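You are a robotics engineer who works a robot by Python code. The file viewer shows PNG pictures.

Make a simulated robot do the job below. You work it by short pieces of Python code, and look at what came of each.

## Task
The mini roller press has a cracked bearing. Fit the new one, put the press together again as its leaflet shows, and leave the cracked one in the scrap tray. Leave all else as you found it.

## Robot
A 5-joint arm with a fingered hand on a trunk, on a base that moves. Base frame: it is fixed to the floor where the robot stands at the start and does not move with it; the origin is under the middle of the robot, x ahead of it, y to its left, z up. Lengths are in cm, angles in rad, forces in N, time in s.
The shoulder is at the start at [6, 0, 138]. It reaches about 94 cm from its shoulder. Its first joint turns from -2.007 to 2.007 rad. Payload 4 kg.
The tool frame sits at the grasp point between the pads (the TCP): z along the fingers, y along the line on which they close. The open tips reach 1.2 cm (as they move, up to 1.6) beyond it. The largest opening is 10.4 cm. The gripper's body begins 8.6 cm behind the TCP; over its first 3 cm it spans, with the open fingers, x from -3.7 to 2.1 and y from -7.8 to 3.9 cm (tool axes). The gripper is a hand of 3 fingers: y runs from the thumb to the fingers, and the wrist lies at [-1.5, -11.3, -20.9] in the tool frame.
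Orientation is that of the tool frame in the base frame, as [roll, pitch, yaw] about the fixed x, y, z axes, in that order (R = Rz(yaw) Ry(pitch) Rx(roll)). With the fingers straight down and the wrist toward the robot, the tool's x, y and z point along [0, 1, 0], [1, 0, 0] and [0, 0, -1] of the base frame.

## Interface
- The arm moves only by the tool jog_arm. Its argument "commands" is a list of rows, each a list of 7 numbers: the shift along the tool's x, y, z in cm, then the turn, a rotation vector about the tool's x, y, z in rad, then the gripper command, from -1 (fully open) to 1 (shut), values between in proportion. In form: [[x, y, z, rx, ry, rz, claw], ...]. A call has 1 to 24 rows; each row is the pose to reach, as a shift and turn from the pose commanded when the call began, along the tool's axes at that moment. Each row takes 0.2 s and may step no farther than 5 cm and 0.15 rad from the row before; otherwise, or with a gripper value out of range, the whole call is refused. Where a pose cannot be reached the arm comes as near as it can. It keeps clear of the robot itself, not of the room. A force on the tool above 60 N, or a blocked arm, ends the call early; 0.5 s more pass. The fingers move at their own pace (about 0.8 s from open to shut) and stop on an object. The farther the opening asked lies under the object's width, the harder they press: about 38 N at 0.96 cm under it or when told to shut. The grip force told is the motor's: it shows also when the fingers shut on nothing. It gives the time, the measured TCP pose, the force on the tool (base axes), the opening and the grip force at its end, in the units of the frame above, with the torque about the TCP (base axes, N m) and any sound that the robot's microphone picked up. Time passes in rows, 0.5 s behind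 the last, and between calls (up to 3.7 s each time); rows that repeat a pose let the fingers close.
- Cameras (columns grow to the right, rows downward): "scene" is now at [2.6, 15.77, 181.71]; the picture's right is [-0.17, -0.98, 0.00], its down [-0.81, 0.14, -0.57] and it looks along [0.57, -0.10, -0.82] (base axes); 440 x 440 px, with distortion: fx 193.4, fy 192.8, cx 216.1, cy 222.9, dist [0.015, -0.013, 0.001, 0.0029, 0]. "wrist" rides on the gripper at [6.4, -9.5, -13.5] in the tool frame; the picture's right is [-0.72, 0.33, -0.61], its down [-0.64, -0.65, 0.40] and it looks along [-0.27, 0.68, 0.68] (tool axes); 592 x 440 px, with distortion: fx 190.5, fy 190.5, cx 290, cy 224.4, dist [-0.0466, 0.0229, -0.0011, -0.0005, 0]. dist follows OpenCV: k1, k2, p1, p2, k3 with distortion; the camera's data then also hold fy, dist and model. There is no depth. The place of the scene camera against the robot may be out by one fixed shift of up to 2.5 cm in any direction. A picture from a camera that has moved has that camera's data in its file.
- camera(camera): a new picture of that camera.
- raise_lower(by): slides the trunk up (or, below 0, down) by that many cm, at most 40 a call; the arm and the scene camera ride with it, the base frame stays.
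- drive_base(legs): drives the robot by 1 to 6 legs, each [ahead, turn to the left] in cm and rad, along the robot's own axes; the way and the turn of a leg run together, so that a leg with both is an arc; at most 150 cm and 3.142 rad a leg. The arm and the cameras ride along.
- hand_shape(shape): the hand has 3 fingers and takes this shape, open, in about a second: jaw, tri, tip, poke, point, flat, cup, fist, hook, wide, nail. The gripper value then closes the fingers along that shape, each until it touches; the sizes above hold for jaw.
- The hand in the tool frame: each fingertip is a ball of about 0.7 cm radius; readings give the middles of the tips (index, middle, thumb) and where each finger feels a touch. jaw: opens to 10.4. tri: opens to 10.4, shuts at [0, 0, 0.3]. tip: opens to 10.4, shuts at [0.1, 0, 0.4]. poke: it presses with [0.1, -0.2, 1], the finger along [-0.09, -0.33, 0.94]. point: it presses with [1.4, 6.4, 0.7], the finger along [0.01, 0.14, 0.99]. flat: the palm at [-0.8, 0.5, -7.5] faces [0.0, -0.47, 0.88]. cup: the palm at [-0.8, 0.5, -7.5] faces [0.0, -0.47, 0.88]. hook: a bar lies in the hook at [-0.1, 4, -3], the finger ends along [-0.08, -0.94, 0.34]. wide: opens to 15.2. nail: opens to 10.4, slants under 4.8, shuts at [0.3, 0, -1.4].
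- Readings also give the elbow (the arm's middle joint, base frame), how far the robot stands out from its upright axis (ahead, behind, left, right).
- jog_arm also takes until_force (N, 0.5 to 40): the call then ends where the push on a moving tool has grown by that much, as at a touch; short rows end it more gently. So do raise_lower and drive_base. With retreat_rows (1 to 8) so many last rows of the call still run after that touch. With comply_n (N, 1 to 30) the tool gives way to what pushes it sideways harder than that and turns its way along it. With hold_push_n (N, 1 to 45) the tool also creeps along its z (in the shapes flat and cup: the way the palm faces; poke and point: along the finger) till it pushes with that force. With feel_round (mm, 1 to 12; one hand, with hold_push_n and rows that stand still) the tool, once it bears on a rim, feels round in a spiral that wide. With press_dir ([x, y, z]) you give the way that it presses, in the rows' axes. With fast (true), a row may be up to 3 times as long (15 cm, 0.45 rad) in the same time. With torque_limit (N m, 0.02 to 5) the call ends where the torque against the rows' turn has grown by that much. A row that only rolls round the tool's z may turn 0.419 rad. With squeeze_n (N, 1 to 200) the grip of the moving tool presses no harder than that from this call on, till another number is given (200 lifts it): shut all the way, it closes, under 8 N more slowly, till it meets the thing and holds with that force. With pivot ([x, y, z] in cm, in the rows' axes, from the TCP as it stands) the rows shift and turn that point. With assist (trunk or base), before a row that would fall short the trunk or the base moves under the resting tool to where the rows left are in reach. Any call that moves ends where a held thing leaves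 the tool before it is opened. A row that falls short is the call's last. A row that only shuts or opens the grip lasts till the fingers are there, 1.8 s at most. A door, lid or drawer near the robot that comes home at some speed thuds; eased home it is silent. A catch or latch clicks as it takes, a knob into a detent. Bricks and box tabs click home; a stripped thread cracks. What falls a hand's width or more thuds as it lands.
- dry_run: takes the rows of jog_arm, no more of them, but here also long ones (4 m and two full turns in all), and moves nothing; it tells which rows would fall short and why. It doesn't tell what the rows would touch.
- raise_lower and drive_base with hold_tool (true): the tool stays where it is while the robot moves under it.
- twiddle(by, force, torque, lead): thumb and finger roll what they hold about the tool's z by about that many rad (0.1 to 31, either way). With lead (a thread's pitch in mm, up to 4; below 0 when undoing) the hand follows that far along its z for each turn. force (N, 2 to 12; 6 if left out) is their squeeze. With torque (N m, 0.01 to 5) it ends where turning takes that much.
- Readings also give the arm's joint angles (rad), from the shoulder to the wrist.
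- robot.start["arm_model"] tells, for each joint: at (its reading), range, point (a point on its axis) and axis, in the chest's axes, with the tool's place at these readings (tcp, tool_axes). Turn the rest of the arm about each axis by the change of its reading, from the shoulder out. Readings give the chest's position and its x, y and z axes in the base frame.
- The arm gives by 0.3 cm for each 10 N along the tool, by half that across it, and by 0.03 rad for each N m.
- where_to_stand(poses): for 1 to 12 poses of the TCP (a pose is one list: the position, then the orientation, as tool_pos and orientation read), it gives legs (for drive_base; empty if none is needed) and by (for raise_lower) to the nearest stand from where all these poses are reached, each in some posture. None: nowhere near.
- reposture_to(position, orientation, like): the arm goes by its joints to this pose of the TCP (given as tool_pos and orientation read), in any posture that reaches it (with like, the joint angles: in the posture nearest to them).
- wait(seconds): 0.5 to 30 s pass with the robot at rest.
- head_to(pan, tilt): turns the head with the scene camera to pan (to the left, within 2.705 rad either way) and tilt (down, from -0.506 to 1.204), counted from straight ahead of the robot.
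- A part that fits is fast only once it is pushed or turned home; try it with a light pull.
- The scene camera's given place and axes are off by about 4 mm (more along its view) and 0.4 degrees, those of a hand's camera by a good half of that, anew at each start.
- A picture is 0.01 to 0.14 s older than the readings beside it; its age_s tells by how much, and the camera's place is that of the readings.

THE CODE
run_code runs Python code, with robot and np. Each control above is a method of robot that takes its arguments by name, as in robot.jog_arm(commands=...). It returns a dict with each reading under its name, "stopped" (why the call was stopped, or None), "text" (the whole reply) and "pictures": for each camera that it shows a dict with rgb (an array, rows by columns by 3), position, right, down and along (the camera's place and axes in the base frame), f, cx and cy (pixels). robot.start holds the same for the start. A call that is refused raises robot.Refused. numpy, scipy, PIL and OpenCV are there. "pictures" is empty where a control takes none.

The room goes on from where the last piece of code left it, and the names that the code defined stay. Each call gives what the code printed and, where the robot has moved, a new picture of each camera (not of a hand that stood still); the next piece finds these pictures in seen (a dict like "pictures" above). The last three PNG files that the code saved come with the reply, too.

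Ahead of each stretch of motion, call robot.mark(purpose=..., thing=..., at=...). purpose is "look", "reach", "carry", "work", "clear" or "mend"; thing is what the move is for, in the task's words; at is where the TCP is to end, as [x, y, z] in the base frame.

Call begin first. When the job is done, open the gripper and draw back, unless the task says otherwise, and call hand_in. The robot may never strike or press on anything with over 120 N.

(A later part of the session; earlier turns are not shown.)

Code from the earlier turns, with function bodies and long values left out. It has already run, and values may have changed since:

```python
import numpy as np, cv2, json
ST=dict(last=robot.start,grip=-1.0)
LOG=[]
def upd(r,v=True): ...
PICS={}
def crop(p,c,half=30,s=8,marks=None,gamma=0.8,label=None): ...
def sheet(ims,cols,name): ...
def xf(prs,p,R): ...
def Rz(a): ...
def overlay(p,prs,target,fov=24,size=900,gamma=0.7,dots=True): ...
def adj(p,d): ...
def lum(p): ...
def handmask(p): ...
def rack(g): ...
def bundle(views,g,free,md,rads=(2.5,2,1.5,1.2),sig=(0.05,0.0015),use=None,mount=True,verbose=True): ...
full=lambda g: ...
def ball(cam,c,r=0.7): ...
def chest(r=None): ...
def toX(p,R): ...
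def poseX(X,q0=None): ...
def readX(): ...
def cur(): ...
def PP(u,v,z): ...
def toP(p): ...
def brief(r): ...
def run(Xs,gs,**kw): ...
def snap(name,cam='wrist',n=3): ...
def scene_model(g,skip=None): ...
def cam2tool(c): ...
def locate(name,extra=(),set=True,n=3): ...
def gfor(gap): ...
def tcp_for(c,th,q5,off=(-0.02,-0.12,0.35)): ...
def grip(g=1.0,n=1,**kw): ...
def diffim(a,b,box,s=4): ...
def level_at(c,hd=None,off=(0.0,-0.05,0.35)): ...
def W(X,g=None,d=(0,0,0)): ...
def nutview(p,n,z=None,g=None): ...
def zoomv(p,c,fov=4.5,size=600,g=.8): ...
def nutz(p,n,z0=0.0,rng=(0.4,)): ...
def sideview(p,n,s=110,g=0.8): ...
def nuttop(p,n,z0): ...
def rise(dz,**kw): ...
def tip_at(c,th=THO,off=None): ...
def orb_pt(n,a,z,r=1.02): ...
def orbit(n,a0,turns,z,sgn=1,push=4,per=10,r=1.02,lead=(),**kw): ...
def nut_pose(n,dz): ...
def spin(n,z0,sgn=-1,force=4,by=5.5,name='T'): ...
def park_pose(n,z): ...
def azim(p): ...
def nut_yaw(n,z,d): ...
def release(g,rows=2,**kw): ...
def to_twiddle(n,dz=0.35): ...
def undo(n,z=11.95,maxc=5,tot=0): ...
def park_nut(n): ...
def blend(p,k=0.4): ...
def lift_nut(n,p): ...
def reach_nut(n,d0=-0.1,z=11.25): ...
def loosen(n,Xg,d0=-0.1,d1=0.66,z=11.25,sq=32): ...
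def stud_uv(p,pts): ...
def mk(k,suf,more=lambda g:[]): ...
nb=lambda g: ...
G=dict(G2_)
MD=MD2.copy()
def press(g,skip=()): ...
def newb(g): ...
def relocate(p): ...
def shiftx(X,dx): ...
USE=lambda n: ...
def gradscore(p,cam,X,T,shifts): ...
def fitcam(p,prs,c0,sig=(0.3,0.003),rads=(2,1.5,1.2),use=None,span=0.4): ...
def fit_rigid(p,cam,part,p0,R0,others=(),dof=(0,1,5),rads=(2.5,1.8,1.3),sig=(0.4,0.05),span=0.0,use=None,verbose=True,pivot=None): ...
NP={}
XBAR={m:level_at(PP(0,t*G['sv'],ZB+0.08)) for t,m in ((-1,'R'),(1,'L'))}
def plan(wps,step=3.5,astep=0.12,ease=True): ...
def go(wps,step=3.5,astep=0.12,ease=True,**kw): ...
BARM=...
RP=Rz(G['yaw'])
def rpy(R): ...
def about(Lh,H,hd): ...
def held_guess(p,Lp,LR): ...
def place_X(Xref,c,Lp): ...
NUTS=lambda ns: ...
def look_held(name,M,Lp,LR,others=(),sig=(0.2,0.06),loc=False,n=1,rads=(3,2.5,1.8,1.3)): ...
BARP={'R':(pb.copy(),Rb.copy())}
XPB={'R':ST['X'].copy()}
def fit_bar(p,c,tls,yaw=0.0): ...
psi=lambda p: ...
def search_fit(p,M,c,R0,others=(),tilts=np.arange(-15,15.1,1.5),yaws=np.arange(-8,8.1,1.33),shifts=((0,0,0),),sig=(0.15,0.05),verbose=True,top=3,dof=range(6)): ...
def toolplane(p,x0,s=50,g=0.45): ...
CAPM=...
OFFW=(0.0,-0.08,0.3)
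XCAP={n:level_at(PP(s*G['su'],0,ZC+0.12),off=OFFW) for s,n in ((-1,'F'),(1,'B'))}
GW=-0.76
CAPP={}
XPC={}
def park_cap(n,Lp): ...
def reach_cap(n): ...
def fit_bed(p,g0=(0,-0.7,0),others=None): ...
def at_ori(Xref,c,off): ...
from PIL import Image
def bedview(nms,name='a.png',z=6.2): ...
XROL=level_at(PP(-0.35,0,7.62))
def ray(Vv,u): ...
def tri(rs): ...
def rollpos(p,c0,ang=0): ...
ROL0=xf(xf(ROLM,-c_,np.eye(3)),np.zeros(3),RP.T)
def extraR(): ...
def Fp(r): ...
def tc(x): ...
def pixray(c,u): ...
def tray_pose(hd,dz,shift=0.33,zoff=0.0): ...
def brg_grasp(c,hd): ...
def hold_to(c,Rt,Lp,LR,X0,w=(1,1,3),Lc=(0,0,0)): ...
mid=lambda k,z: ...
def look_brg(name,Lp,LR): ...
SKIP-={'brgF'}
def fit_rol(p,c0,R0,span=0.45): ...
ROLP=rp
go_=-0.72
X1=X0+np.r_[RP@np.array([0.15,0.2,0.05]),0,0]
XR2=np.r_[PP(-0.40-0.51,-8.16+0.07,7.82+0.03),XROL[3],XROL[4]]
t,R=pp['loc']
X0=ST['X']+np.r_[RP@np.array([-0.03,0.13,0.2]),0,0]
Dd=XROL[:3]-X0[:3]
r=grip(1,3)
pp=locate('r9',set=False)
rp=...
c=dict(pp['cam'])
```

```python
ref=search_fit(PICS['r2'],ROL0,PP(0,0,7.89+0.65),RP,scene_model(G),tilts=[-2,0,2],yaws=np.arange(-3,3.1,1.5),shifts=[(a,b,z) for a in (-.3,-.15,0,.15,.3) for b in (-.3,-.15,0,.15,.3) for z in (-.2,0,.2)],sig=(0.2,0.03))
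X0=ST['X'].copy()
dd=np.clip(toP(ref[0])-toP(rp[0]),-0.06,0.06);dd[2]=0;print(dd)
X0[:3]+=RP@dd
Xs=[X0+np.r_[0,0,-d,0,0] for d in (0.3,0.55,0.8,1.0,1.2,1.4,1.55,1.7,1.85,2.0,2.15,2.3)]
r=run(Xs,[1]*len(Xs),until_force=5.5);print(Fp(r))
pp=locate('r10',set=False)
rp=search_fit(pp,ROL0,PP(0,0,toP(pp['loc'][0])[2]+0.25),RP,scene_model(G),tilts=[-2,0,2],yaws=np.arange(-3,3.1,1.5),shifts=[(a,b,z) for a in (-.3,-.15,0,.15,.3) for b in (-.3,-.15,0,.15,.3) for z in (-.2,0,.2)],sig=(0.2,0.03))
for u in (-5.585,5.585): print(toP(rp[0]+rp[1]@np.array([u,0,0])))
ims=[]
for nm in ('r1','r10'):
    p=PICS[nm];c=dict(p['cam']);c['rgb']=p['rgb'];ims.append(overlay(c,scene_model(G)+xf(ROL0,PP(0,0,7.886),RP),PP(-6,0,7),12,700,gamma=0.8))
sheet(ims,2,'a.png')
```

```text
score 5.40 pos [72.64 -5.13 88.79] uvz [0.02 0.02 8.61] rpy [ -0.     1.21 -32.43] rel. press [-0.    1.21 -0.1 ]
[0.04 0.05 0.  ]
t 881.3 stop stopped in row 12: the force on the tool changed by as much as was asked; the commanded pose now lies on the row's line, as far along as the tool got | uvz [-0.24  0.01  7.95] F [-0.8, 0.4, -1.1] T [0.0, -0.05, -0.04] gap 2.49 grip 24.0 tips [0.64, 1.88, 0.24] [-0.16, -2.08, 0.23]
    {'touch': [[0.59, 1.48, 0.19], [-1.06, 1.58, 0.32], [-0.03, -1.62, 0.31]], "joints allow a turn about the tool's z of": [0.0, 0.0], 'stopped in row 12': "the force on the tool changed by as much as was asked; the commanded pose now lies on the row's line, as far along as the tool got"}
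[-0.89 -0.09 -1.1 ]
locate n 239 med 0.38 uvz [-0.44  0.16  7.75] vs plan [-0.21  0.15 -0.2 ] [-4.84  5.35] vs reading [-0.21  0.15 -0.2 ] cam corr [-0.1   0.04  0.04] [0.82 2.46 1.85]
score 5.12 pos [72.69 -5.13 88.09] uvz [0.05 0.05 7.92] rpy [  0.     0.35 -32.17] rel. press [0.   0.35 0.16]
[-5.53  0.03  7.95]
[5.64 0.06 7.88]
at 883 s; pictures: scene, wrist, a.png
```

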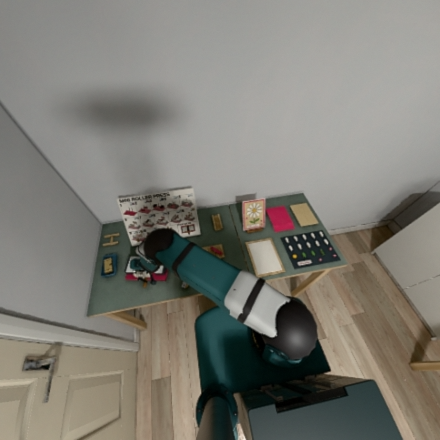

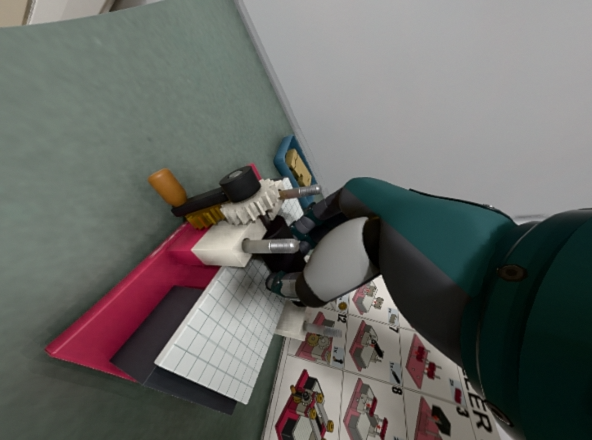

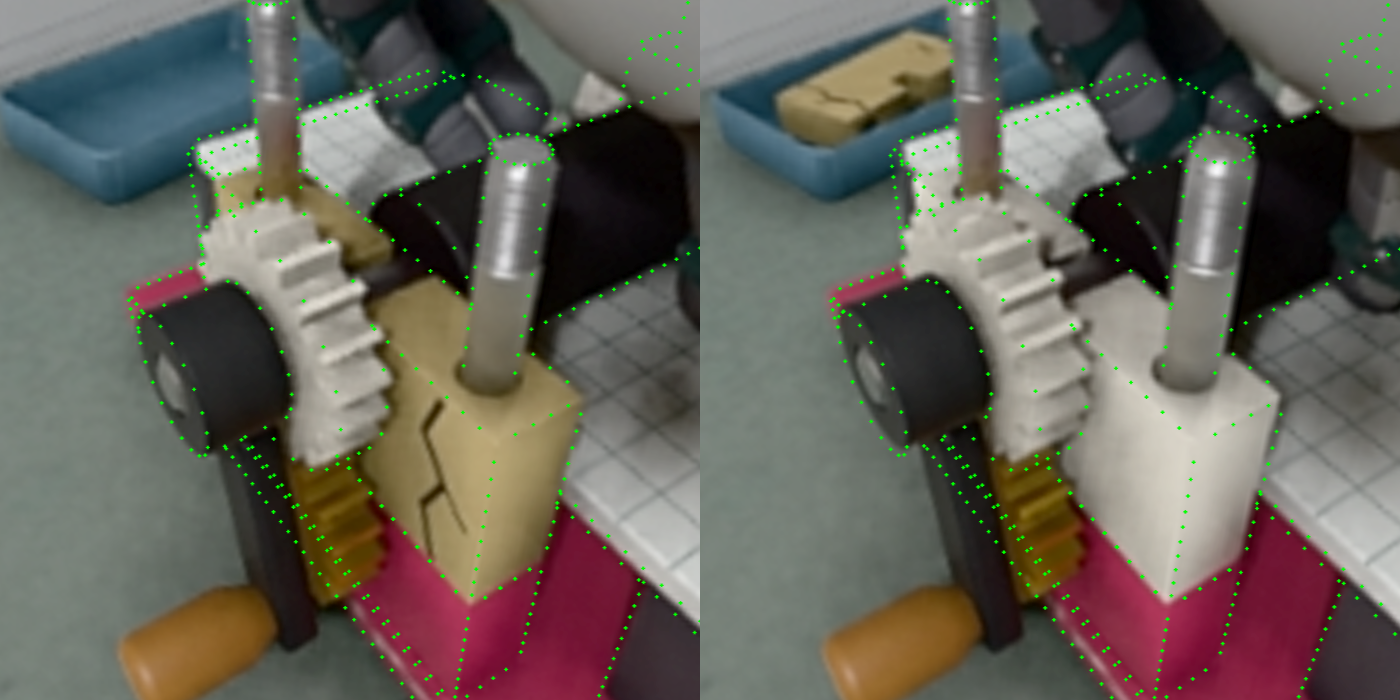

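```python
blend(pp,0.5)
X0=ST['X'].copy()
robot.mark(purpose='work',thing='upper roller',at=list(X0[:3]))
Xs=[X0+np.r_[0,0,-d,0,0] for d in (0.08,0.15,0.2,0.2,0.2,0.2)]
r=run(Xs,[1]*len(Xs),until_force=8);print(Fp(r))
robot.mark(purpose='clear',thing='upper roller',at=list(X0[:3]+[0,0,6]))
r=run([X0-np.r_[0,0,0.1,0,0],X0,X0],[0.1]*3)
SKIP-={'roller','hub','gear','shaft'}
pp=locate('r11',set=False)
rp=search_fit(pp,ROL0,PP(0,0,7.89),RP,scene_model(G,SKIP|{'roller','hub','gear'}),tilts=[-2,0,2],yaws=np.arange(-3,3.1,1.5),shifts=[(a,b,z) for a in (-.15,0,.15) for b in (-.15,0,.15) for z in (-.2,0,.2)],sig=(0.2,0.03))
rp=search_fit(PICS['r1'],ROL0,PP(0,0,7.89),RP,scene_model(G,SKIP|{'roller','hub','gear'}),tilts=[-2,0,2],yaws=np.arange(-3,3.1,1.5),shifts=[(a,b,z) for a in (-.15,0,.15) for b in (-.15,0,.15) for z in (-.2,0,.2)],sig=(0.2,0.03))
ims=[]
for nm in ('r1','r11'):
    p=PICS[nm];c=dict(p['cam']);c['rgb']=p['rgb'];ims.append(overlay(c,scene_model(G),PP(-6,0,7),12,700,gamma=0.8))
sheet(ims,2,'a.png')
print(XCAP,XPC,CAPP,GW,OFFW,XBAR,XPB,BARP,NP)
print(CAPM,BARM)
```

```text
t 885.1 stop None | uvz [-0.29  0.02  7.94] F [1.0, -1.9, 1.2] T [0.0, -0.04, -0.02] gap 2.46 grip 23.4 tips [0.64, 1.88, 0.24] [0.06, -2.01, 0.29]
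    {'mean force': [0.74, -1.43, 0.12], 'touch': [[0.48, 1.51, 0.28], [-1.22, 1.59, 0.43], [-0.11, -1.61, 0.15]], "joints allow a turn about the tool's z of": [0.0, 0.0]}
[ 1.39 -0.81  0.12]
t 887.9 stop None | uvz [-0.36  0.08  7.89] F [0.1, 0.1, 0.1] T [-0.01, -0.01, -0.04] gap 4.72 grip 0.1 tips [0.69, 2.99, 0.37] [0.01, -3.17, 0.27]
    {"joints allow a turn about the tool's z of": [0.0, 0.0]}
locate n 293 med 0.46 uvz [-0.56  0.13  7.76] vs plan [-0.22  0.05 -0.09] [-3.6   0.71] vs reading [-0.2   0.05 -0.13] cam corr [-0.26  0.01 -0.09] [2.49 3.02 1.2 ]
score 5.38 pos [72.62 -5.15 88.14] uvz [ 0.01 -0.    7.96] rpy [  0.    -0.23 -32.44] rel. press [ 0.   -0.23 -0.12]
score 5.62 pos [72.6  -5.16 88.13] uvz [-0.   -0.02  7.96] rpy [ -0.03  -0.34 -32.41] rel. press [-0.03 -0.34 -0.09]
{'F': array([67.84, -2.03, 89.68,  2.4 , -0.6 ]), 'B': array([77.25, -7.98, 89.66,  2.32, -0.79])} {'F': array([ 64.37, -36.62,  81.91,   2.4 ,  -0.6 ]), 'B': array([ 62.09, -43.31,  81.9 ,   2.32,  -0.79])} {'F': (array([ 64.7 , -36.95,  81.43]), array([[ 0.44,  0.9 , -0.02],
       [-0.9 ,  0.44, -0.01],
       [ 0.01,  0.02,  1.  ]])), 'B': (array([ 62.36, -43.46,  81.43]), array([[ 0.44,  0.9 , -0.01],
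       [-0.9 ,  0.44, -0.  ],
       [ 0.  ,  0.01,  1.  ]]))} -0.76 (0.0, -0.08, 0.3) {'R': array([70.95, -7.46, 90.64,  2.35, -0.73]), 'L': array([74.06, -2.57, 90.65,  2.38, -0.67])} {'R': array([ 57.28, -21.97,  82.12,   2.35,  -0.73]), 'L': array([ 68.99, -25.23,  82.37,   2.38,  -0.67])} {'R': (array([ 57.54, -22.22,  81.64]), array([[ 0.71,  0.7 , -0.01],
       [-0.7 ,  0.71, -0.02],
       [-0.  ,  0.02,  1.  ]])), 'L': (array([ 69.  , -25.42,  81.87]), array([[ 0.59,  0.81,  0.02],
       [-0.81,  0.59,  0.02],
       [ 0.  , -0.03,  1.  ]]))} {'FR': array([ 53.23, -18.81,  80.2 ]), 'FL': array([ 65.57, -21.69,  80.2 ]), 'BR': array([ 61.53, -25.5 ,  80.2 ]), 'BL': array([ 72.32, -29.58,  80.2 ])}
[{'t': 'b', 'c': array([0., 0., 0.]), 'h': array([0.8 , 3.99, 0.58]), 'R': array([[1., 0., 0.],
       [0., 1., 0.],
       [0., 0., 1.]]), 'name': 'cap'}, {'t': 'c', 'c': array([ 0. , -2.9,  0. ]), 'r': 0.43, 'hl': np.float64(0.5848256824945324), 'R': array([[1., 0., 0.],
       [0., 1., 0.],
       [0., 0., 1.]]), 'name': 'hole', 'hole': True}, {'t': 'c', 'c': array([0. , 2.9, 0. ]), 'r': 0.43, 'hl': np.float64(0.5848256824945324), 'R': array([[1., 0., 0.],
       [0., 1., 0.],
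       [0., 0., 1.]]), 'name': 'hole', 'hole': True}] [{'t': 'b', 'c': array([0., 0., 0.]), 'h': array([6.78, 1.  , 0.39]), 'R': array([[1., 0., 0.],
       [0., 1., 0.],
       [0., 0., 1.]]), 'name': 'bar'}, {'t': 'c', 'c': array([-5.59,  0.  ,  0.  ]), 'r': 0.43, 'hl': np.float64(0.385307143723284), 'R': array([[1., 0., 0.],
       [0., 1., 0.],
       [0., 0., 1.]]), 'name': 'hole', 'hole': True}, {'t': 'c', 'c': array([5.59, 0.  , 0.  ]), 'r': 0.43, 'hl': np.float64(0.385307143723284), 'R': array([[1., 0., 0.],
       [0., 1., 0.],
       [0., 0., 1.]]), 'name': 'hole', 'hole': True}]
at 888 s; pictures: scene, wrist, a.png
```

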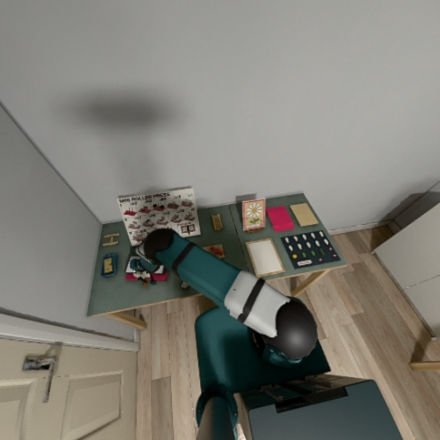

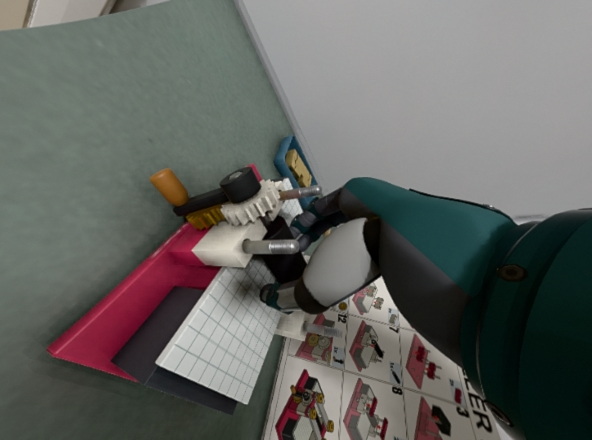

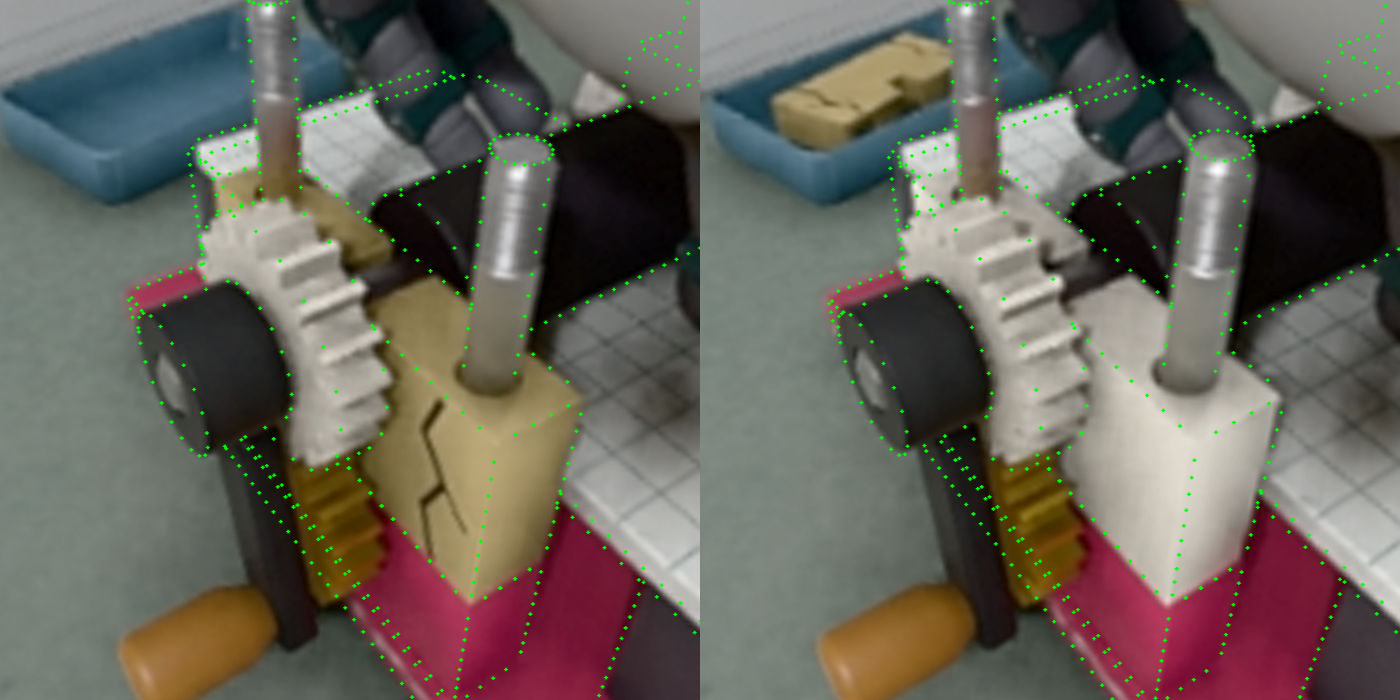

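```python
for r_ in LOG:
    if 640<r_['clock']<772:
        print(r_['clock'],(r_['stopped'] or '')[:18],toP(r_['tool_pos']).round(2),r_.get('mean force',r_['contact_force']),r_['finger_gap'],r_['finger_force'],r_['fingertips'],r_.get('touch'))
ims=[]
for nm in ('CF1','CF2','CB2','CPF','CPB','n0'):
    ims.append(crop(PICS[nm],(285,275),75,3,label=nm))
sheet(ims,3,'a.png')
```

```text
646.2  [ 5.56  2.86 11.8 ] [0.12, -0.5, 0.15] 2.95 0.1 [[0.1, 2.45, 0.46], [-0.85, -0.28, -4.79], [0.05, -2.34, 0.34]] None
646.8  [ 5.82  2.78 12.28] [-0.4, 0.0, -0.7] 3.24 0.1 [[0.02, 2.41, 0.32], [-0.75, -0.33, -4.66], [0.03, -2.71, 0.31]] None
648.8  [ 5.86  2.8  12.24] [0.26, 0.37, 0.15] 2.27 6.2 [[0.0, 1.79, 0.37], [-0.76, -0.26, -5.9], [0.01, -1.88, 0.34]] [[0.03, 1.27, 0.33], None, [0.11, -1.26, 0.3]]
650.3 stopped in row 3:  [ 5.74  2.87 12.66] [0.3, 1.0, 1.6] 2.17 6.1 [[0.0, 1.79, 0.37], [-0.89, -0.22, -5.81], [-0.01, -1.8, 0.31]] [[-0.03, 1.38, 0.38], None, [0.1, -1.13, 0.37]]
657.3  [ 5.75  2.92 12.  ] [0.5, 0.2, 0.2] 3.49 0.1 [[0.0, 2.44, 0.35], [-0.91, -0.37, -4.8], [0.0, -2.53, 0.3]] None
672.4  [ 5.75  2.87 11.98] [0.51, -0.07, 0.17] 2.67 0.1 [[0.17, 2.06, 0.51], [-0.87, -0.32, -4.77], [0.0, -2.53, 0.3]] None
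672.8  [ 5.64  2.85 12.03] [-1.2, 0.5, 0.0] 3.4 0.1 [[0.01, 2.41, 0.41], [-0.87, -0.32, -4.77], [0.0, -2.53, 0.3]] None
673.9  [ 5.63  2.85 12.01] [-0.25, -0.01, -0.04] 2.6 5.9 [[0.0, 1.78, 0.36], [-0.85, -0.25, -5.05], [-0.03, -2.0, 0.28]] [[0.09, 1.34, 0.34], None, [-0.25, -1.45, 0.27]]
675.5  [ 5.81  2.74 13.64] [-0.4, 1.0, 0.1] 2.42 5.7 [[0.13, 1.91, 0.44], [-0.85, -0.16, -5.95], [-0.06, -1.9, 0.24]] [[0.11, 1.45, 0.42], None, [-0.09, -1.47, 0.39]]
679.1  [ 12.81 -20.79   1.68] [-0.2, -0.4, -0.1] 2.28 6.2 [[0.1, 1.79, 0.36], [-0.85, -0.16, -5.95], [0.0, -1.87, 0.32]] [[0.1, 1.44, 0.45], None, [-0.1, -1.4, 0.29]]
680.7 stopped in row 5:  [ 13.09 -20.65   1.07] [1.5, -0.5, 1.0] 2.28 6.0 [[0.1, 1.79, 0.36], [-0.85, -0.16, -5.95], [-0.01, -1.99, 0.24]] [[0.21, 1.4, 0.45], None, [-0.05, -1.44, 0.24]]
682.6  [ 13.08 -20.66   1.05] [-0.17, -0.03, 0.62] 3.87 0.0 [[-0.02, 2.6, 0.39], [-0.98, -0.42, -4.65], [-0.07, -2.73, 0.33]] None
686.0  [-0.31 -2.73 12.33] [-1.4, 0.5, 0.4] 3.04 0.1 [[0.02, 2.12, 0.4], [-0.98, -0.42, -4.65], [-0.05, -2.21, 0.27]] None
687.0  [-0.19 -2.9  10.41] [0.1, -0.4, 0.7] 2.84 0.2 [[-0.01, 1.98, 0.34], [-0.98, -0.42, -4.65], [-0.02, -2.05, 0.2]] [[0.36, 2.05, 1.2], None, None]
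688.6  [-0.17 -2.91 10.39] [-0.32, -0.28, 0.38] 1.59 8.6 [[0.07, 1.43, 0.41], [-0.9, -0.43, -5.11], [-0.06, -1.63, 0.34]] [[0.13, 0.97, 0.41], None, [-0.09, -1.02, 0.33]]
691.9  [-0.19 -2.84 13.34] [3.9, -4.2, -3.5] 1.48 9.0 [[0.09, 1.57, 0.37], [-0.84, -0.3, -5.9], [0.04, -1.5, 0.33]] [[0.11, 0.99, 0.44], None, [-0.07, -0.99, 0.31]]
695.1  [-0.18 -2.72 13.43] [2.43, -1.41, -1.93] 1.42 22.2 [[-0.04, 1.38, 0.43], [-0.84, -0.3, -5.9], [0.13, -1.4, 0.32]] [[0.0, 1.15, 0.46], None, [0.14, -0.91, 0.23]]
699.3  [-0.22 -3.51 12.79] [-0.01, -0.27, -1.41] 1.42 21.5 [[0.11, 1.45, 0.4], [-0.84, -0.3, -5.9], [0.08, -1.37, 0.33]] [[0.06, 1.07, 0.4], None, [0.09, -0.94, 0.32]]
701.9  [-0.2  -3.34 14.31] [-0.1, 0.1, -2.2] 1.42 22.0 [[0.11, 1.45, 0.4], [-0.84, -0.3, -5.9], [0.08, -1.37, 0.33]] [[0.17, 1.11, 0.39], None, [0.13, -0.9, 0.26]]
704.7  [ -4.27 -22.65   4.53] [0.1, 0.0, -1.6] 1.42 22.0 [[0.11, 1.45, 0.4], [-0.84, -0.3, -5.9], [0.18, -1.44, 0.37]] [[0.08, 1.09, 0.4], None, [0.14, -0.92, 0.2]]
706.4  [ -4.05 -22.42   2.13] [-0.8, -1.0, 1.5] 1.46 7.4 [[0.01, 1.54, 0.36], [-0.84, -0.3, -5.9], [0.13, -1.54, 0.31]] [[0.03, 0.98, 0.41], None, [0.06, -0.99, 0.3]]
707.7  [ -3.94 -22.43   1.93] [-0.06, 0.26, 0.64] 3.03 0.0 [[0.03, 2.25, 0.42], [-0.89, -0.42, -4.75], [0.16, -2.38, 0.33]] None
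711.2  [-0.12  2.81 12.47] [-0.9, 0.4, 0.6] 2.75 0.0 [[-0.01, 2.15, 0.38], [-0.89, -0.42, -4.75], [0.02, -2.29, 0.3]] None
712.2  [-0.14  3.09 10.54] [-0.8, -0.5, 0.9] 2.61 0.0 [[-0.02, 2.01, 0.39], [-0.89, -0.42, -4.75], [0.03, -2.15, 0.3]] [None, None, [0.4, -2.47, 1.16]]
715.0  [-0.18  3.06 10.54] [-0.48, 0.16, 0.5] 1.42 21.1 [[0.09, 1.34, 0.35], [-0.81, -0.31, -5.82], [-0.07, -1.62, 0.34]] [[0.06, 0.87, 0.39], None, [-0.04, -1.07, 0.36]]
717.1 stopped in row 6:  [-0.24  3.15 12.16] [0.8, -1.2, -2.8] 1.35 21.3 [[0.01, 1.26, 0.45], [-0.81, -0.31, -5.82], [0.18, -1.6, 0.26]] [[0.04, 0.88, 0.46], None, [0.14, -1.15, 0.3]]
722.8  [-0.01  3.13 12.04] [1.84, 0.59, -1.94] 1.43 21.6 [[0.43, 1.3, 0.39], [-0.81, -0.31, -5.82], [0.12, -1.45, 0.15]] [[0.29, 0.99, 0.43], None, [0.07, -1.04, 0.22]]
727.4  [ 0.03  2.95 12.48] [-0.52, -0.06, -1.45] 1.42 25.0 [[0.18, 1.18, 0.41], [-0.81, -0.31, -5.82], [-0.04, -1.63, 0.23]] [[0.09, 0.89, 0.3], None, [0.08, -1.09, 0.23]]
730.9  [-0.03  2.83 14.18] [-0.5, -0.5, -2.7] 1.42 25.2 [[0.15, 1.22, 0.39], [-0.81, -0.31, -5.82], [0.16, -1.58, 0.33]] [[0.08, 0.87, 0.31], None, [0.11, -1.05, 0.32]]
734.1  [  7.79 -19.28   4.2 ] [-0.5, 0.5, -1.5] 1.42 25.3 [[0.15, 1.22, 0.39], [-0.81, -0.31, -5.82], [0.16, -1.58, 0.33]] [[0.1, 0.94, 0.3], None, [0.05, -1.14, 0.32]]
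736.1 stopped in row 6:  [  7.68 -18.91   2.19] [-0.5, 0.0, 1.2] 1.66 6.7 [[-0.05, 1.38, 0.36], [-0.81, -0.31, -5.82], [0.16, -1.58, 0.33]] [[0.01, 0.89, 0.44], None, [0.12, -1.04, 0.33]]
737.2  [  7.66 -18.98   2.14] [-0.16, 0.1, 0.45] 3.0 0.1 [[-0.04, 2.3, 0.42], [-0.95, -0.5, -4.96], [-0.01, -2.35, 0.33]] None
740.6  [-5.66 -0.17 11.09] [0.5, -0.2, 0.0] 9.07 0.0 [[0.03, 5.27, 0.43], [-0.9, -0.32, -4.75], [-0.01, -5.4, 0.29]] None
741.9  [-5.67  0.03  9.39] [-0.3, 0.7, 1.7] 9.07 0.1 [[0.03, 5.27, 0.43], [-0.9, -0.32, -4.75], [-0.01, -5.4, 0.29]] [None, [-0.81, 2.75, -2.27], None]
743.9  [-5.7   0.    9.39] [-0.12, -0.06, 0.65] 7.62 7.2 [[0.02, 4.48, 0.42], [-0.93, -0.42, -5.44], [0.02, -4.59, 0.34]] [[0.0, 4.02, 0.35], [-0.94, 2.7, -2.4], [0.02, -3.98, 0.27]]
747.0  [-5.65  0.11 13.64] [-0.5, 0.0, -0.6] 7.65 7.2 [[0.0, 4.42, 0.53], [-0.97, -0.33, -5.95], [0.02, -4.59, 0.34]] [[0.01, 3.98, 0.39], None, [0.04, -3.97, 0.32]]
750.7  [  9.78 -31.19   2.2 ] [0.0, -0.4, -0.9] 7.62 6.6 [[-0.02, 4.55, 0.45], [-0.93, -0.14, -5.92], [0.02, -4.52, 0.36]] [[-0.03, 4.18, 0.46], None, [0.02, -3.87, 0.28]]
752.0 stopped in row 4:  [  9.86 -31.01   1.73] [-0.3, 0.2, 1.4] 7.71 6.9 [[-0.02, 4.55, 0.45], [-0.93, -0.14, -5.92], [-0.16, -4.46, 0.22]] [[-0.01, 4.1, 0.48], None, [-0.12, -3.86, 0.36]]
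753.1  [  9.88 -31.01   1.7 ] [0.22, -0.06, 0.37] 9.18 0.1 [[0.03, 5.32, 0.41], [-0.86, -0.35, -4.92], [0.02, -5.47, 0.33]] None
757.0  [ 5.71  0.18 11.29] [-0.6, 0.1, -0.2] 9.19 0.0 [[0.03, 5.32, 0.41], [-0.89, -0.39, -4.77], [0.02, -5.47, 0.33]] None
758.2  [5.51 0.04 9.66] [-0.2, -0.3, -1.0] 9.19 0.0 [[0.03, 5.32, 0.41], [-0.89, -0.39, -4.77], [0.02, -5.47, 0.33]] None
759.7  [5.5  0.01 9.64] [-0.12, -0.48, 0.08] 7.69 6.8 [[-0.03, 4.54, 0.43], [-0.92, -0.37, -5.27], [0.01, -4.5, 0.27]] [[0.0, 4.03, 0.34], None, [-0.05, -4.0, 0.28]]
762.3  [ 5.5   0.11 13.65] [-0.3, 0.9, -0.7] 7.67 7.4 [[-0.02, 4.35, 0.52], [-0.89, -0.29, -5.81], [-0.09, -4.61, 0.38]] [[-0.03, 3.97, 0.38], None, [0.05, -3.97, 0.28]]
766.3  [ 11.73 -37.86   2.07] [-0.2, -0.1, -0.1] 7.89 7.5 [[0.0, 4.59, 0.54], [-0.89, -0.15, -5.89], [-0.13, -4.51, 0.34]] [[-0.01, 4.09, 0.29], None, [-0.06, -3.91, 0.32]]
767.8 stopped in row 5:  [ 11.52 -37.88   1.72] [-0.2, 0.7, 1.8] 7.63 6.7 [[0.05, 4.59, 0.37], [-0.89, -0.15, -5.89], [-0.01, -4.52, 0.29]] [[0.05, 4.08, 0.44], None, [0.04, -3.85, 0.27]]
769.0  [ 11.52 -37.88   1.69] [0.09, 0.28, 0.77] 9.01 0.0 [[0.04, 5.28, 0.44], [-0.99, -0.45, -4.88], [-0.11, -5.32, 0.23]] None
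at 888 s; pictures: a.png
```

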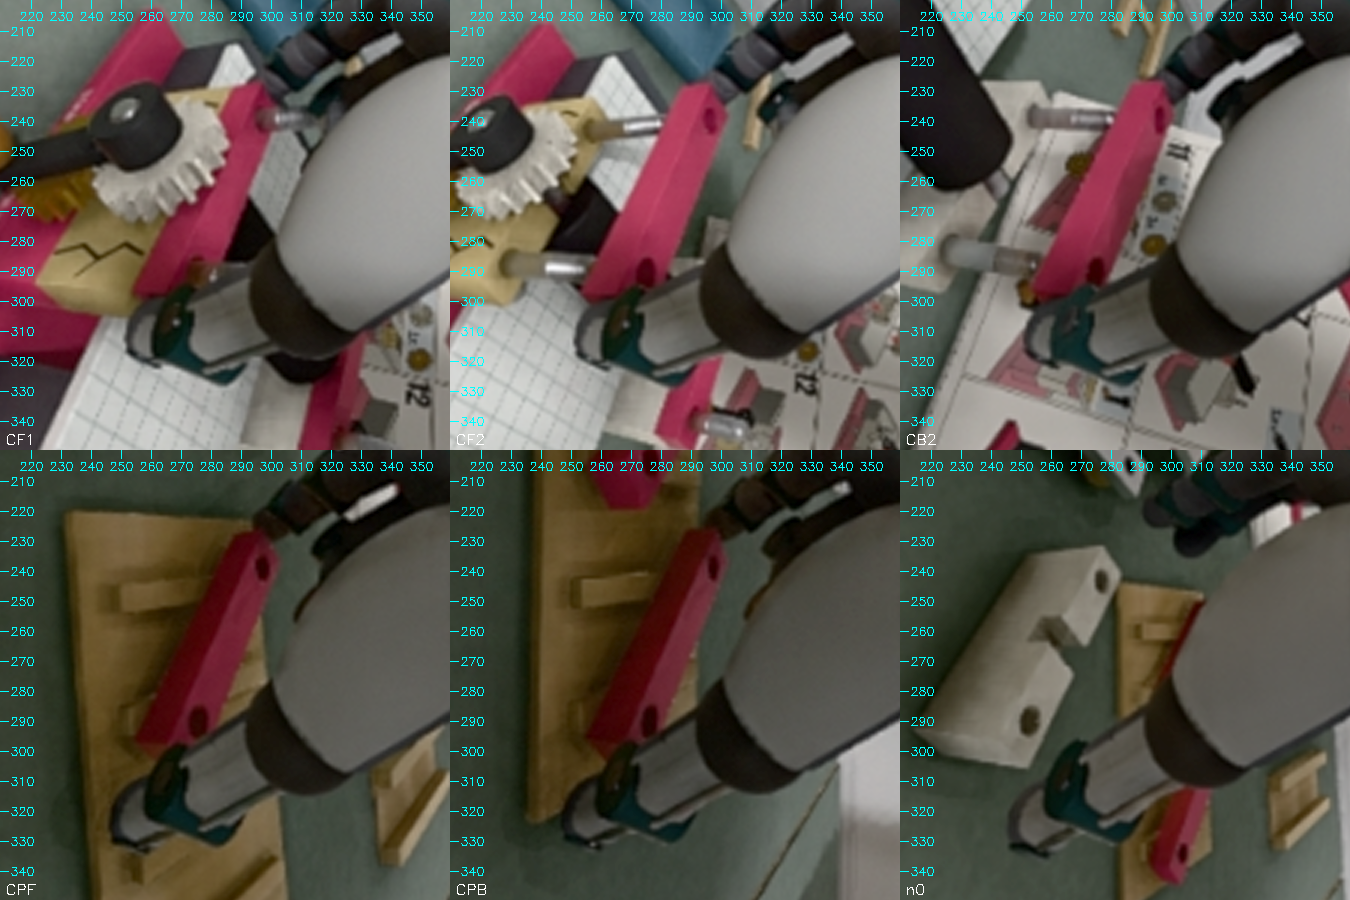

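```python
blend(pp,0.4)
def cap_grasp(pc,Rc_,Xref,dz=0.55):
    """state at the cap with the seat's lean; the tips' middle a little over the cap's middle"""
    X=place_X(Xref,pc,np.array(OFFW));X[2]=pc[2]+dz;return X
def lerp(X1,X2,k,z,g): return (np.r_[(X1[:2]+(X2[:2]-X1[:2])*k),z],X1[3]+(X2[3]-X1[3])*k,X1[4]+(X2[4]-X1[4])*k,g)
XC=cap_grasp(*CAPP['B'],XCAP['B']);print(XC,XPC['B'])
robot.mark(purpose='reach',thing='cap',at=list(XC[:3]))
X1=ST['X'].copy()
r=go([W(X1,0.05,(0,0,2.5)),lerp(X1,XC,0.02,93.2,-0.1),lerp(X1,XC,0.15,95,-0.4),lerp(X1,XC,0.5,93,-0.8),lerp(X1,XC,0.9,87.5,-0.9),W(XC,-0.9,(0,0,2.3))],step=3.2)
r=upd(robot.hand_shape(shape='tip'),False);ST['grip']=-1;brief(r)
def look_free(name,M,pc,Rc_,others=(),span=0.3,yaws=(-3,-1.5,0,1.5,3)):
    p=snap(name,n=3);p['cam']=adj(p,MD);p['loc']=cam2tool(p['cam']);g=np.arange(-span,span+.01,.15)
    a,b=search_fit(p,M,pc,Rc_,others,tilts=[0],yaws=yaws,shifts=[(a,b,z) for a in g for b in g for z in (-.2,0,.2)],sig=(0.2,0.02))
    c=dict(p['cam']);c['rgb']=p['rgb'];Image.fromarray(overlay(c,xf(M,a,b),a,16,800,gamma=0.7)).save('a.png')
    print('reading - plan',p['loc'][0]-ST['X'][:3])
    return p,a,b
p,pc,Rc_=look_free('k0',CAPM,*CAPP['B'])
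```

```text
[ 62.37 -43.29  81.98   2.32  -0.79] [ 62.09 -43.31  81.9    2.32  -0.79]
t 891.7 stop None | uvz [ 11.65 -37.56   3.96] F [-0.2, -0.1, -0.1] T [-0.01, 0.05, 0.01] gap 9.58 grip 0.0 tips [0.54, 5.64, 0.35] [0.01, -5.66, 0.2]
    {"joints allow a turn about the tool's z of": [0.0, 0.0]}
t 892.6 stop None | uvz [ 11.65 -37.54   4.01] F [-0.6, 0.6, 0.1] T [0.0, -0.01, 0.0] gap 9.78 grip 0.0 tips [0.07, 5.77, 0.19] [-0.01, -5.86, 0.18]
score 4.80 pos [ 62.42 -43.53  81.53] uvz [ 11.91 -37.89   1.35] rpy [  0.58  -0.56 -64.51] rel. press [  0.58  -0.56 -32.18]
reading - plan [0.08 0.12 0.08]
at 893 s; pictures: scene, wrist, a.png
```

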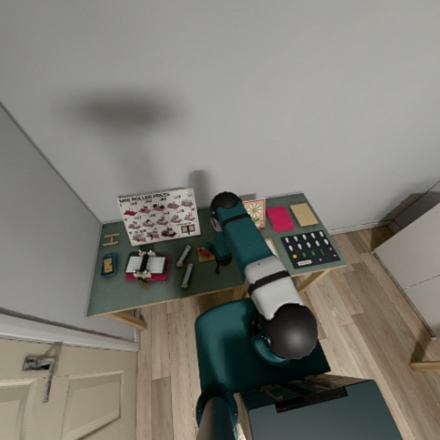

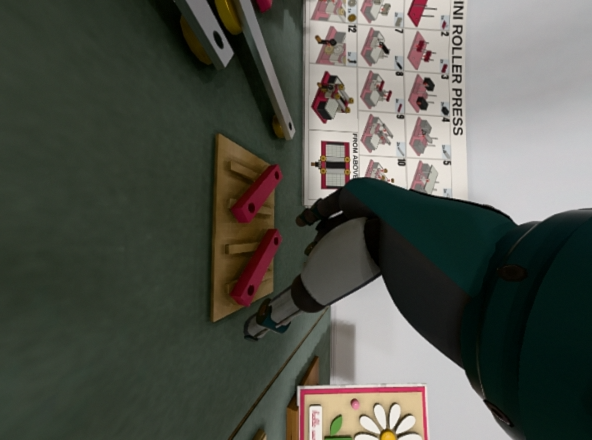

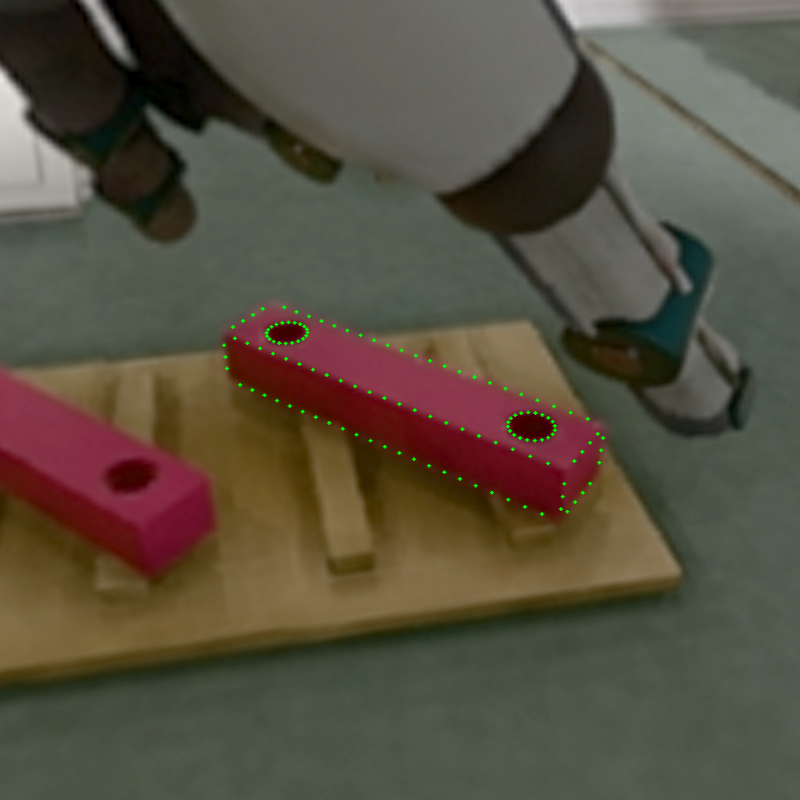

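```python
def tips_in(p,pc,Rc_):
    t,R=p['loc'];o=[Rc_.T@(t+R@np.array(p['tips'][k])-pc) for k in (0,2)];print('tips',o[0],o[1]);return (o[0]+o[1])/2
def cap_down(k,p,pc,Rc_,nm):
    XC=cap_grasp(pc-(p['loc'][0]-ST['X'][:3])*0.6,Rc_,XCAP[k])
    r=go([W(XC,GW,(0,0,1.1)),W(XC,GW)],step=0.9,until_force=3)
    p,pc,Rc_=look_free(nm,CAPM,pc,Rc_);m=tips_in(p,pc,Rc_);return p,pc,Rc_,m
p,pc,Rc_,m=cap_down('B',p,pc,Rc_,'k1')
```

```text
t 893.9 stop None | uvz [ 11.89 -37.84   1.93] F [-0.3, -0.5, -0.3] T [0.01, -0.02, 0.0] gap 9.25 grip 0.2 tips [-0.05, 5.32, 0.4] [0.01, -5.35, 0.31]
    {"joints allow a turn about the tool's z of": [0.0, 0.0]}
score 4.55 pos [ 62.57 -43.62  81.39] uvz [ 12.09 -37.89   1.21] rpy [  1.06  -0.69 -63.44] rel. press [  1.06  -0.69 -31.12]
reading - plan [ 0.14 -0.05  0.09]
tips [0.33 5.33 0.3 ] [-0.22 -5.32  0.58]
at 894 s; pictures: scene, wrist, a.png
```

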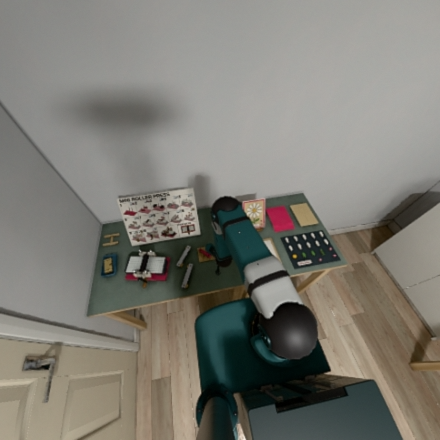

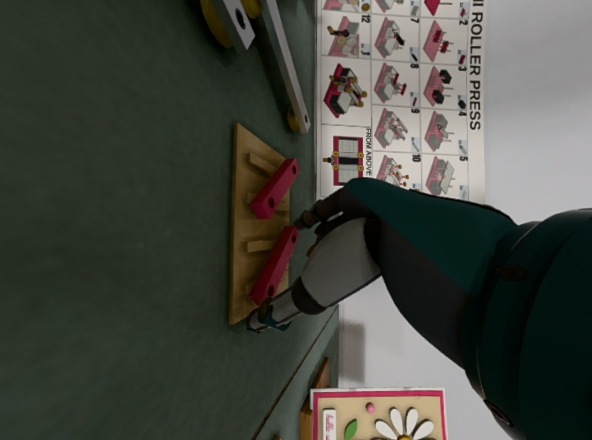

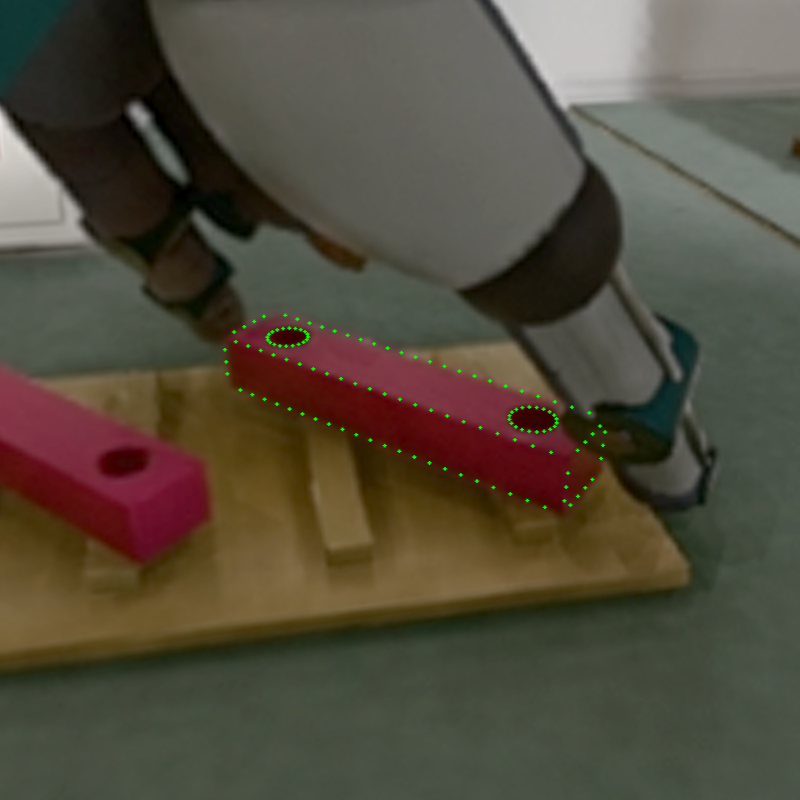

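```python
def look_part(name,M,Lp,LR,holes,seat,fov=14,tilts=(-4,0,4),sig=(0.15,0.04),yaws=(-3,-1.5,0,1.5,3)):
    p=locate(name,set=False);t,R=p['loc']
    pb,Rb=search_fit(p,M,t+R@Lp,R@LR,scene_model(G),tilts=tilts,yaws=yaws,shifts=[(a,b,z) for a in (-.15,0,.15) for b in (-.15,0,.15) for z in (-.15,0,.15)],sig=sig)
    E=[toP(pb+Rb@np.array(h,float))-np.r_[s_,0] for h,s_ in zip(holes,seat)];print('holes',E)
    c=dict(p['cam']);c['rgb']=p['rgb']
    Image.fromarray(overlay(c,scene_model(G)+xf(M,pb,Rb),pb-[0,0,1],fov,1000,gamma=0.8)).save('a.png')
    return p,pb,Rb,R.T@(pb-t),R.T@Rb,np.array(E)
CH_=[(0,-G['sv'],-0.585),(0,G['sv'],-0.585)]
def cap_carry(k,p,pc,Rc_,m,nm):
    su=G['su']*(1 if k=='B' else -1)
    X0=ST['X']+np.r_[-Rc_@(m-[0,0,0.25]),0,0]
    run([X0,X0],[GW,GW]);r=grip(1.0,2,squeeze_n=8);print(r['fingertips'])
    robot.mark(purpose='carry',thing='cap',at=list(XCAP[k][:3]))
    R=poseX(X0)[1];Lp=R.T@(Rc_@np.array([0,0,-0.25]))+np.array(OFFW);LR=R.T@Rz(np.arctan2(Rc_[1,0],Rc_[0,0]))
    XH,e=hold_to(PP(su,0,12.65),RP,Lp,LR,XCAP[k],Lc=(0,0,-0.585));print(toP(XH[:3]),e)
    r=go([W(X0,1,(0,0,1.8)),lerp(X0,XH,0.12,88,1),lerp(X0,XH,0.45,94,1),lerp(X0,XH,0.78,95.8,1),lerp(X0,XH,0.95,95,1),W(XH,1)],step=3.0)
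    r=grip(1,1)
    return look_part(nm,CAPM,Lp,LR,CH_,[(su,-G['sv']),(su,G['sv'])])
pp,pb,Rb,Lp,LR,E=cap_carry('B',p,pc,Rc_,m,'k2')
```

```text
t 894.4 stop None | uvz [ 11.92 -37.85   1.93] F [0.6, -0.4, 0.9] T [0.01, 0.01, -0.03] gap 9.25 grip 0.1 tips [-0.05, 5.32, 0.4] [0.01, -5.35, 0.31]
    {"joints allow a turn about the tool's z of": [0.0, 0.0]}
t 896.1 stop None | uvz [ 11.93 -37.84   1.94] F [-0.4, -0.7, 0.4] T [0.0, -0.01, -0.01] gap 7.78 grip 8.3 tips [0.06, 4.48, 0.59] [-0.03, -4.46, 0.24]
    {'mean force': [-0.05, 0.06, -0.06], 'touch': [[-0.03, 4.03, 0.52], None, [-0.01, -3.95, 0.28]], "joints allow a turn about the tool's z of": [0.0, 0.0]}
[[0.06, 4.48, 0.59], [-0.9, -0.42, -5.44], [-0.03, -4.46, 0.24]]
[ 5.47  0.06 13.75] [1.27 1.89 0.25]
t 900.0 stop None | uvz [ 5.5  -0.14 13.8 ] F [0.3, -0.4, -0.1] T [-0.01, 0.01, 0.01] gap 7.77 grip 7.9 tips [0.06, 4.48, 0.59] [-0.03, -4.46, 0.24]
    {'touch': [[-0.03, 4.08, 0.47], None, [0.02, -3.77, 0.24]], "joints allow a turn about the tool's z of": [0.0, 0.0]}
t 900.3 stop None | uvz [ 5.54 -0.14 13.79] F [0.2, -0.7, 0.3] T [0.01, -0.01, 0.01] gap 7.77 grip 7.8 tips [0.06, 4.48, 0.59] [-0.03, -4.46, 0.24]
    {'mean force': [0.02, 0.24, -0.66], 'touch': [[-0.03, 4.0, 0.5], None, [-0.03, -3.9, 0.3]], "joints allow a turn about the tool's z of": [0.0, 0.0]}
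locate n 389 med 0.46 uvz [ 5.35 -0.03 13.72] vs plan [-0.13 -0.   -0.04] [ 1.51 -0.68] vs reading [-0.19  0.11 -0.07] cam corr [-0.23 -0.1  -0.16] [ 0.95  0.76 -1.22]
score 4.63 pos [77.2  -7.91 93.44] uvz [ 5.35  0.11 13.26] rpy [  1.14   3.95 -33.58] rel. press [ 1.14  3.95 -1.25]
holes [array([-0.34,  0.13, 12.62]), array([-0.21,  0.12, 12.73])]
at 900 s; pictures: scene, wrist, a.png
```

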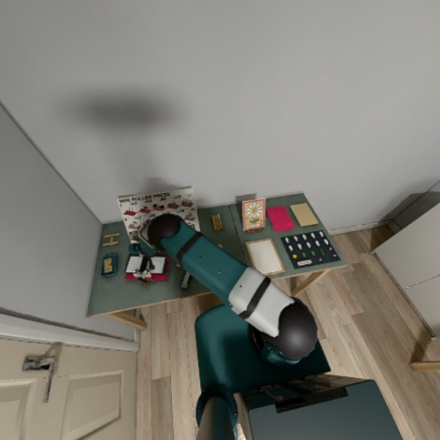

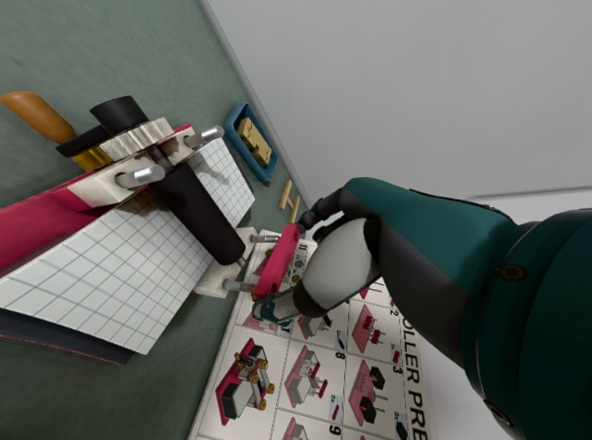

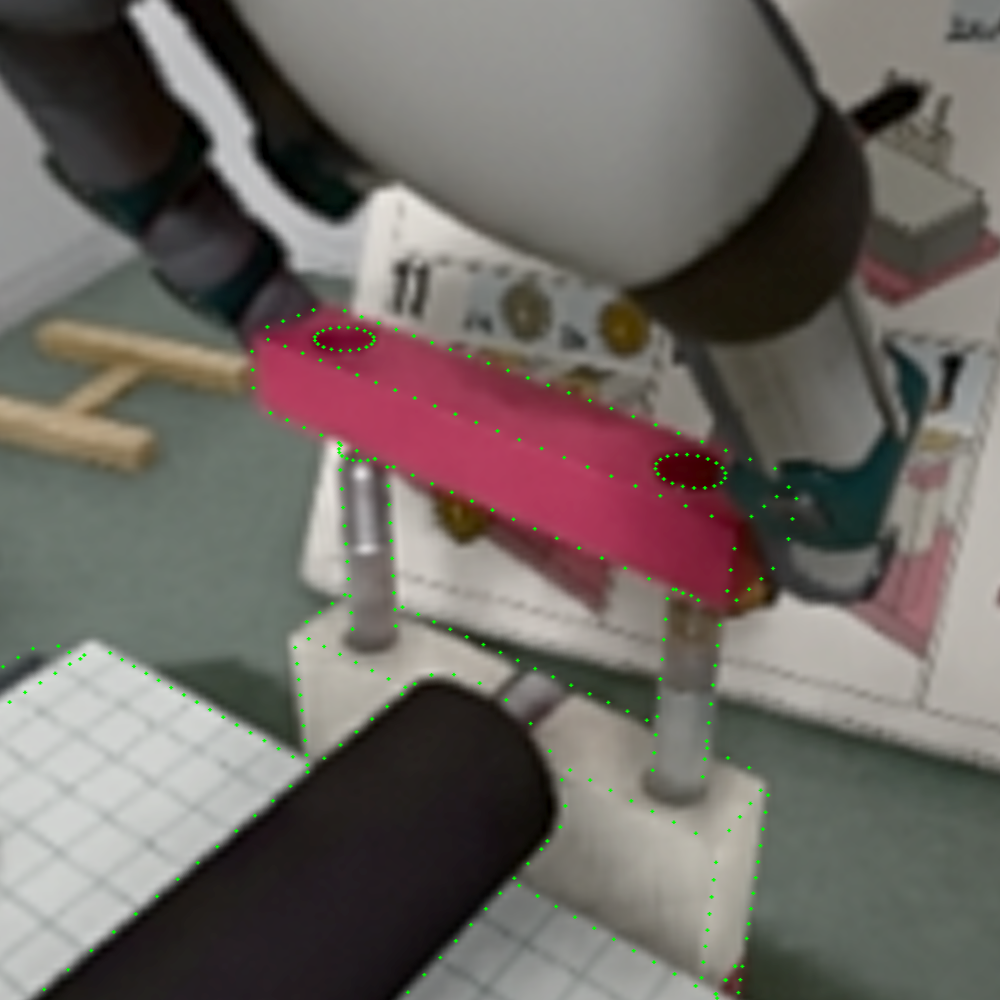

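```python
print(Lp,LR.round(3))
def refit(nm,M,c,R0,skip,**kw):
    p=dict(PICS[nm]);cam,x,k,med=fitcam(p,scene_model(G,p['skip']|skip),adj(p,MD));p['cam']=cam
    a,b=search_fit(p,M,c,R0,scene_model(G,p['skip']|skip),tilts=(-4,0,4),yaws=(-1.5,0,1.5),shifts=[(a,b,z) for a in (-.15,0,.15) for b in (-.15,0,.15) for z in (-.15,0,.15)],sig=(0.15,0.04));t,R=cam2tool(cam);print(nm,'tool',toP(t),'L',R.T@(a-t))
refit('CF1',CAPM,PP(-5.585,0,9.1),RP,{'capF'})
refit('C0B',CAPM,PP(5.585,0,9.1),RP,{'capB'})
refit('CB2',CAPM,PP(5.585,0,13.1),RP,{'capB'})
refit('CF2',CAPM,PP(-5.585,0,13.3),RP,{'capF'})
```

```text
[0.23 0.13 0.41] [[-0.83  0.01 -0.55]
 [ 0.01  1.   -0.  ]
 [ 0.55 -0.01 -0.83]]
score 4.99 pos [67.95 -2.11 89.26] uvz [-5.57  0.07  9.08] rpy [ -0.79  -2.72 -32.21] rel. press [-0.79 -2.72  0.12]
CF1 tool [-5.83  0.08  9.48] L [-0.1  -0.01  0.47]
score 4.64 pos [77.51 -8.1  89.12] uvz [5.72 0.12 8.94] rpy [ -0.06  -0.92 -32.22] rel. press [-0.06 -0.92  0.1 ]
C0B tool [ 5.55  0.21 11.17] L [ 1.01 -0.09  2.  ]
score 4.91 pos [77.52 -8.06 93.15] uvz [ 5.7   0.16 12.97] rpy [ -0.28   2.43 -31.75] rel. press [-0.28  2.43  0.58]
CB2 tool [ 5.37  0.11 13.44] L [-0.03  0.05  0.57]
score 4.96 pos [67.9  -2.21 93.47] uvz [-5.56 -0.04 13.29] rpy [ -0.4    2.26 -32.6 ] rel. press [-0.4   2.26 -0.27]
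CF2 tool [-5.75  0.07 13.61] L [-0.06 -0.11  0.37]
at 900 s; pictures: none, as the robot has not moved
```

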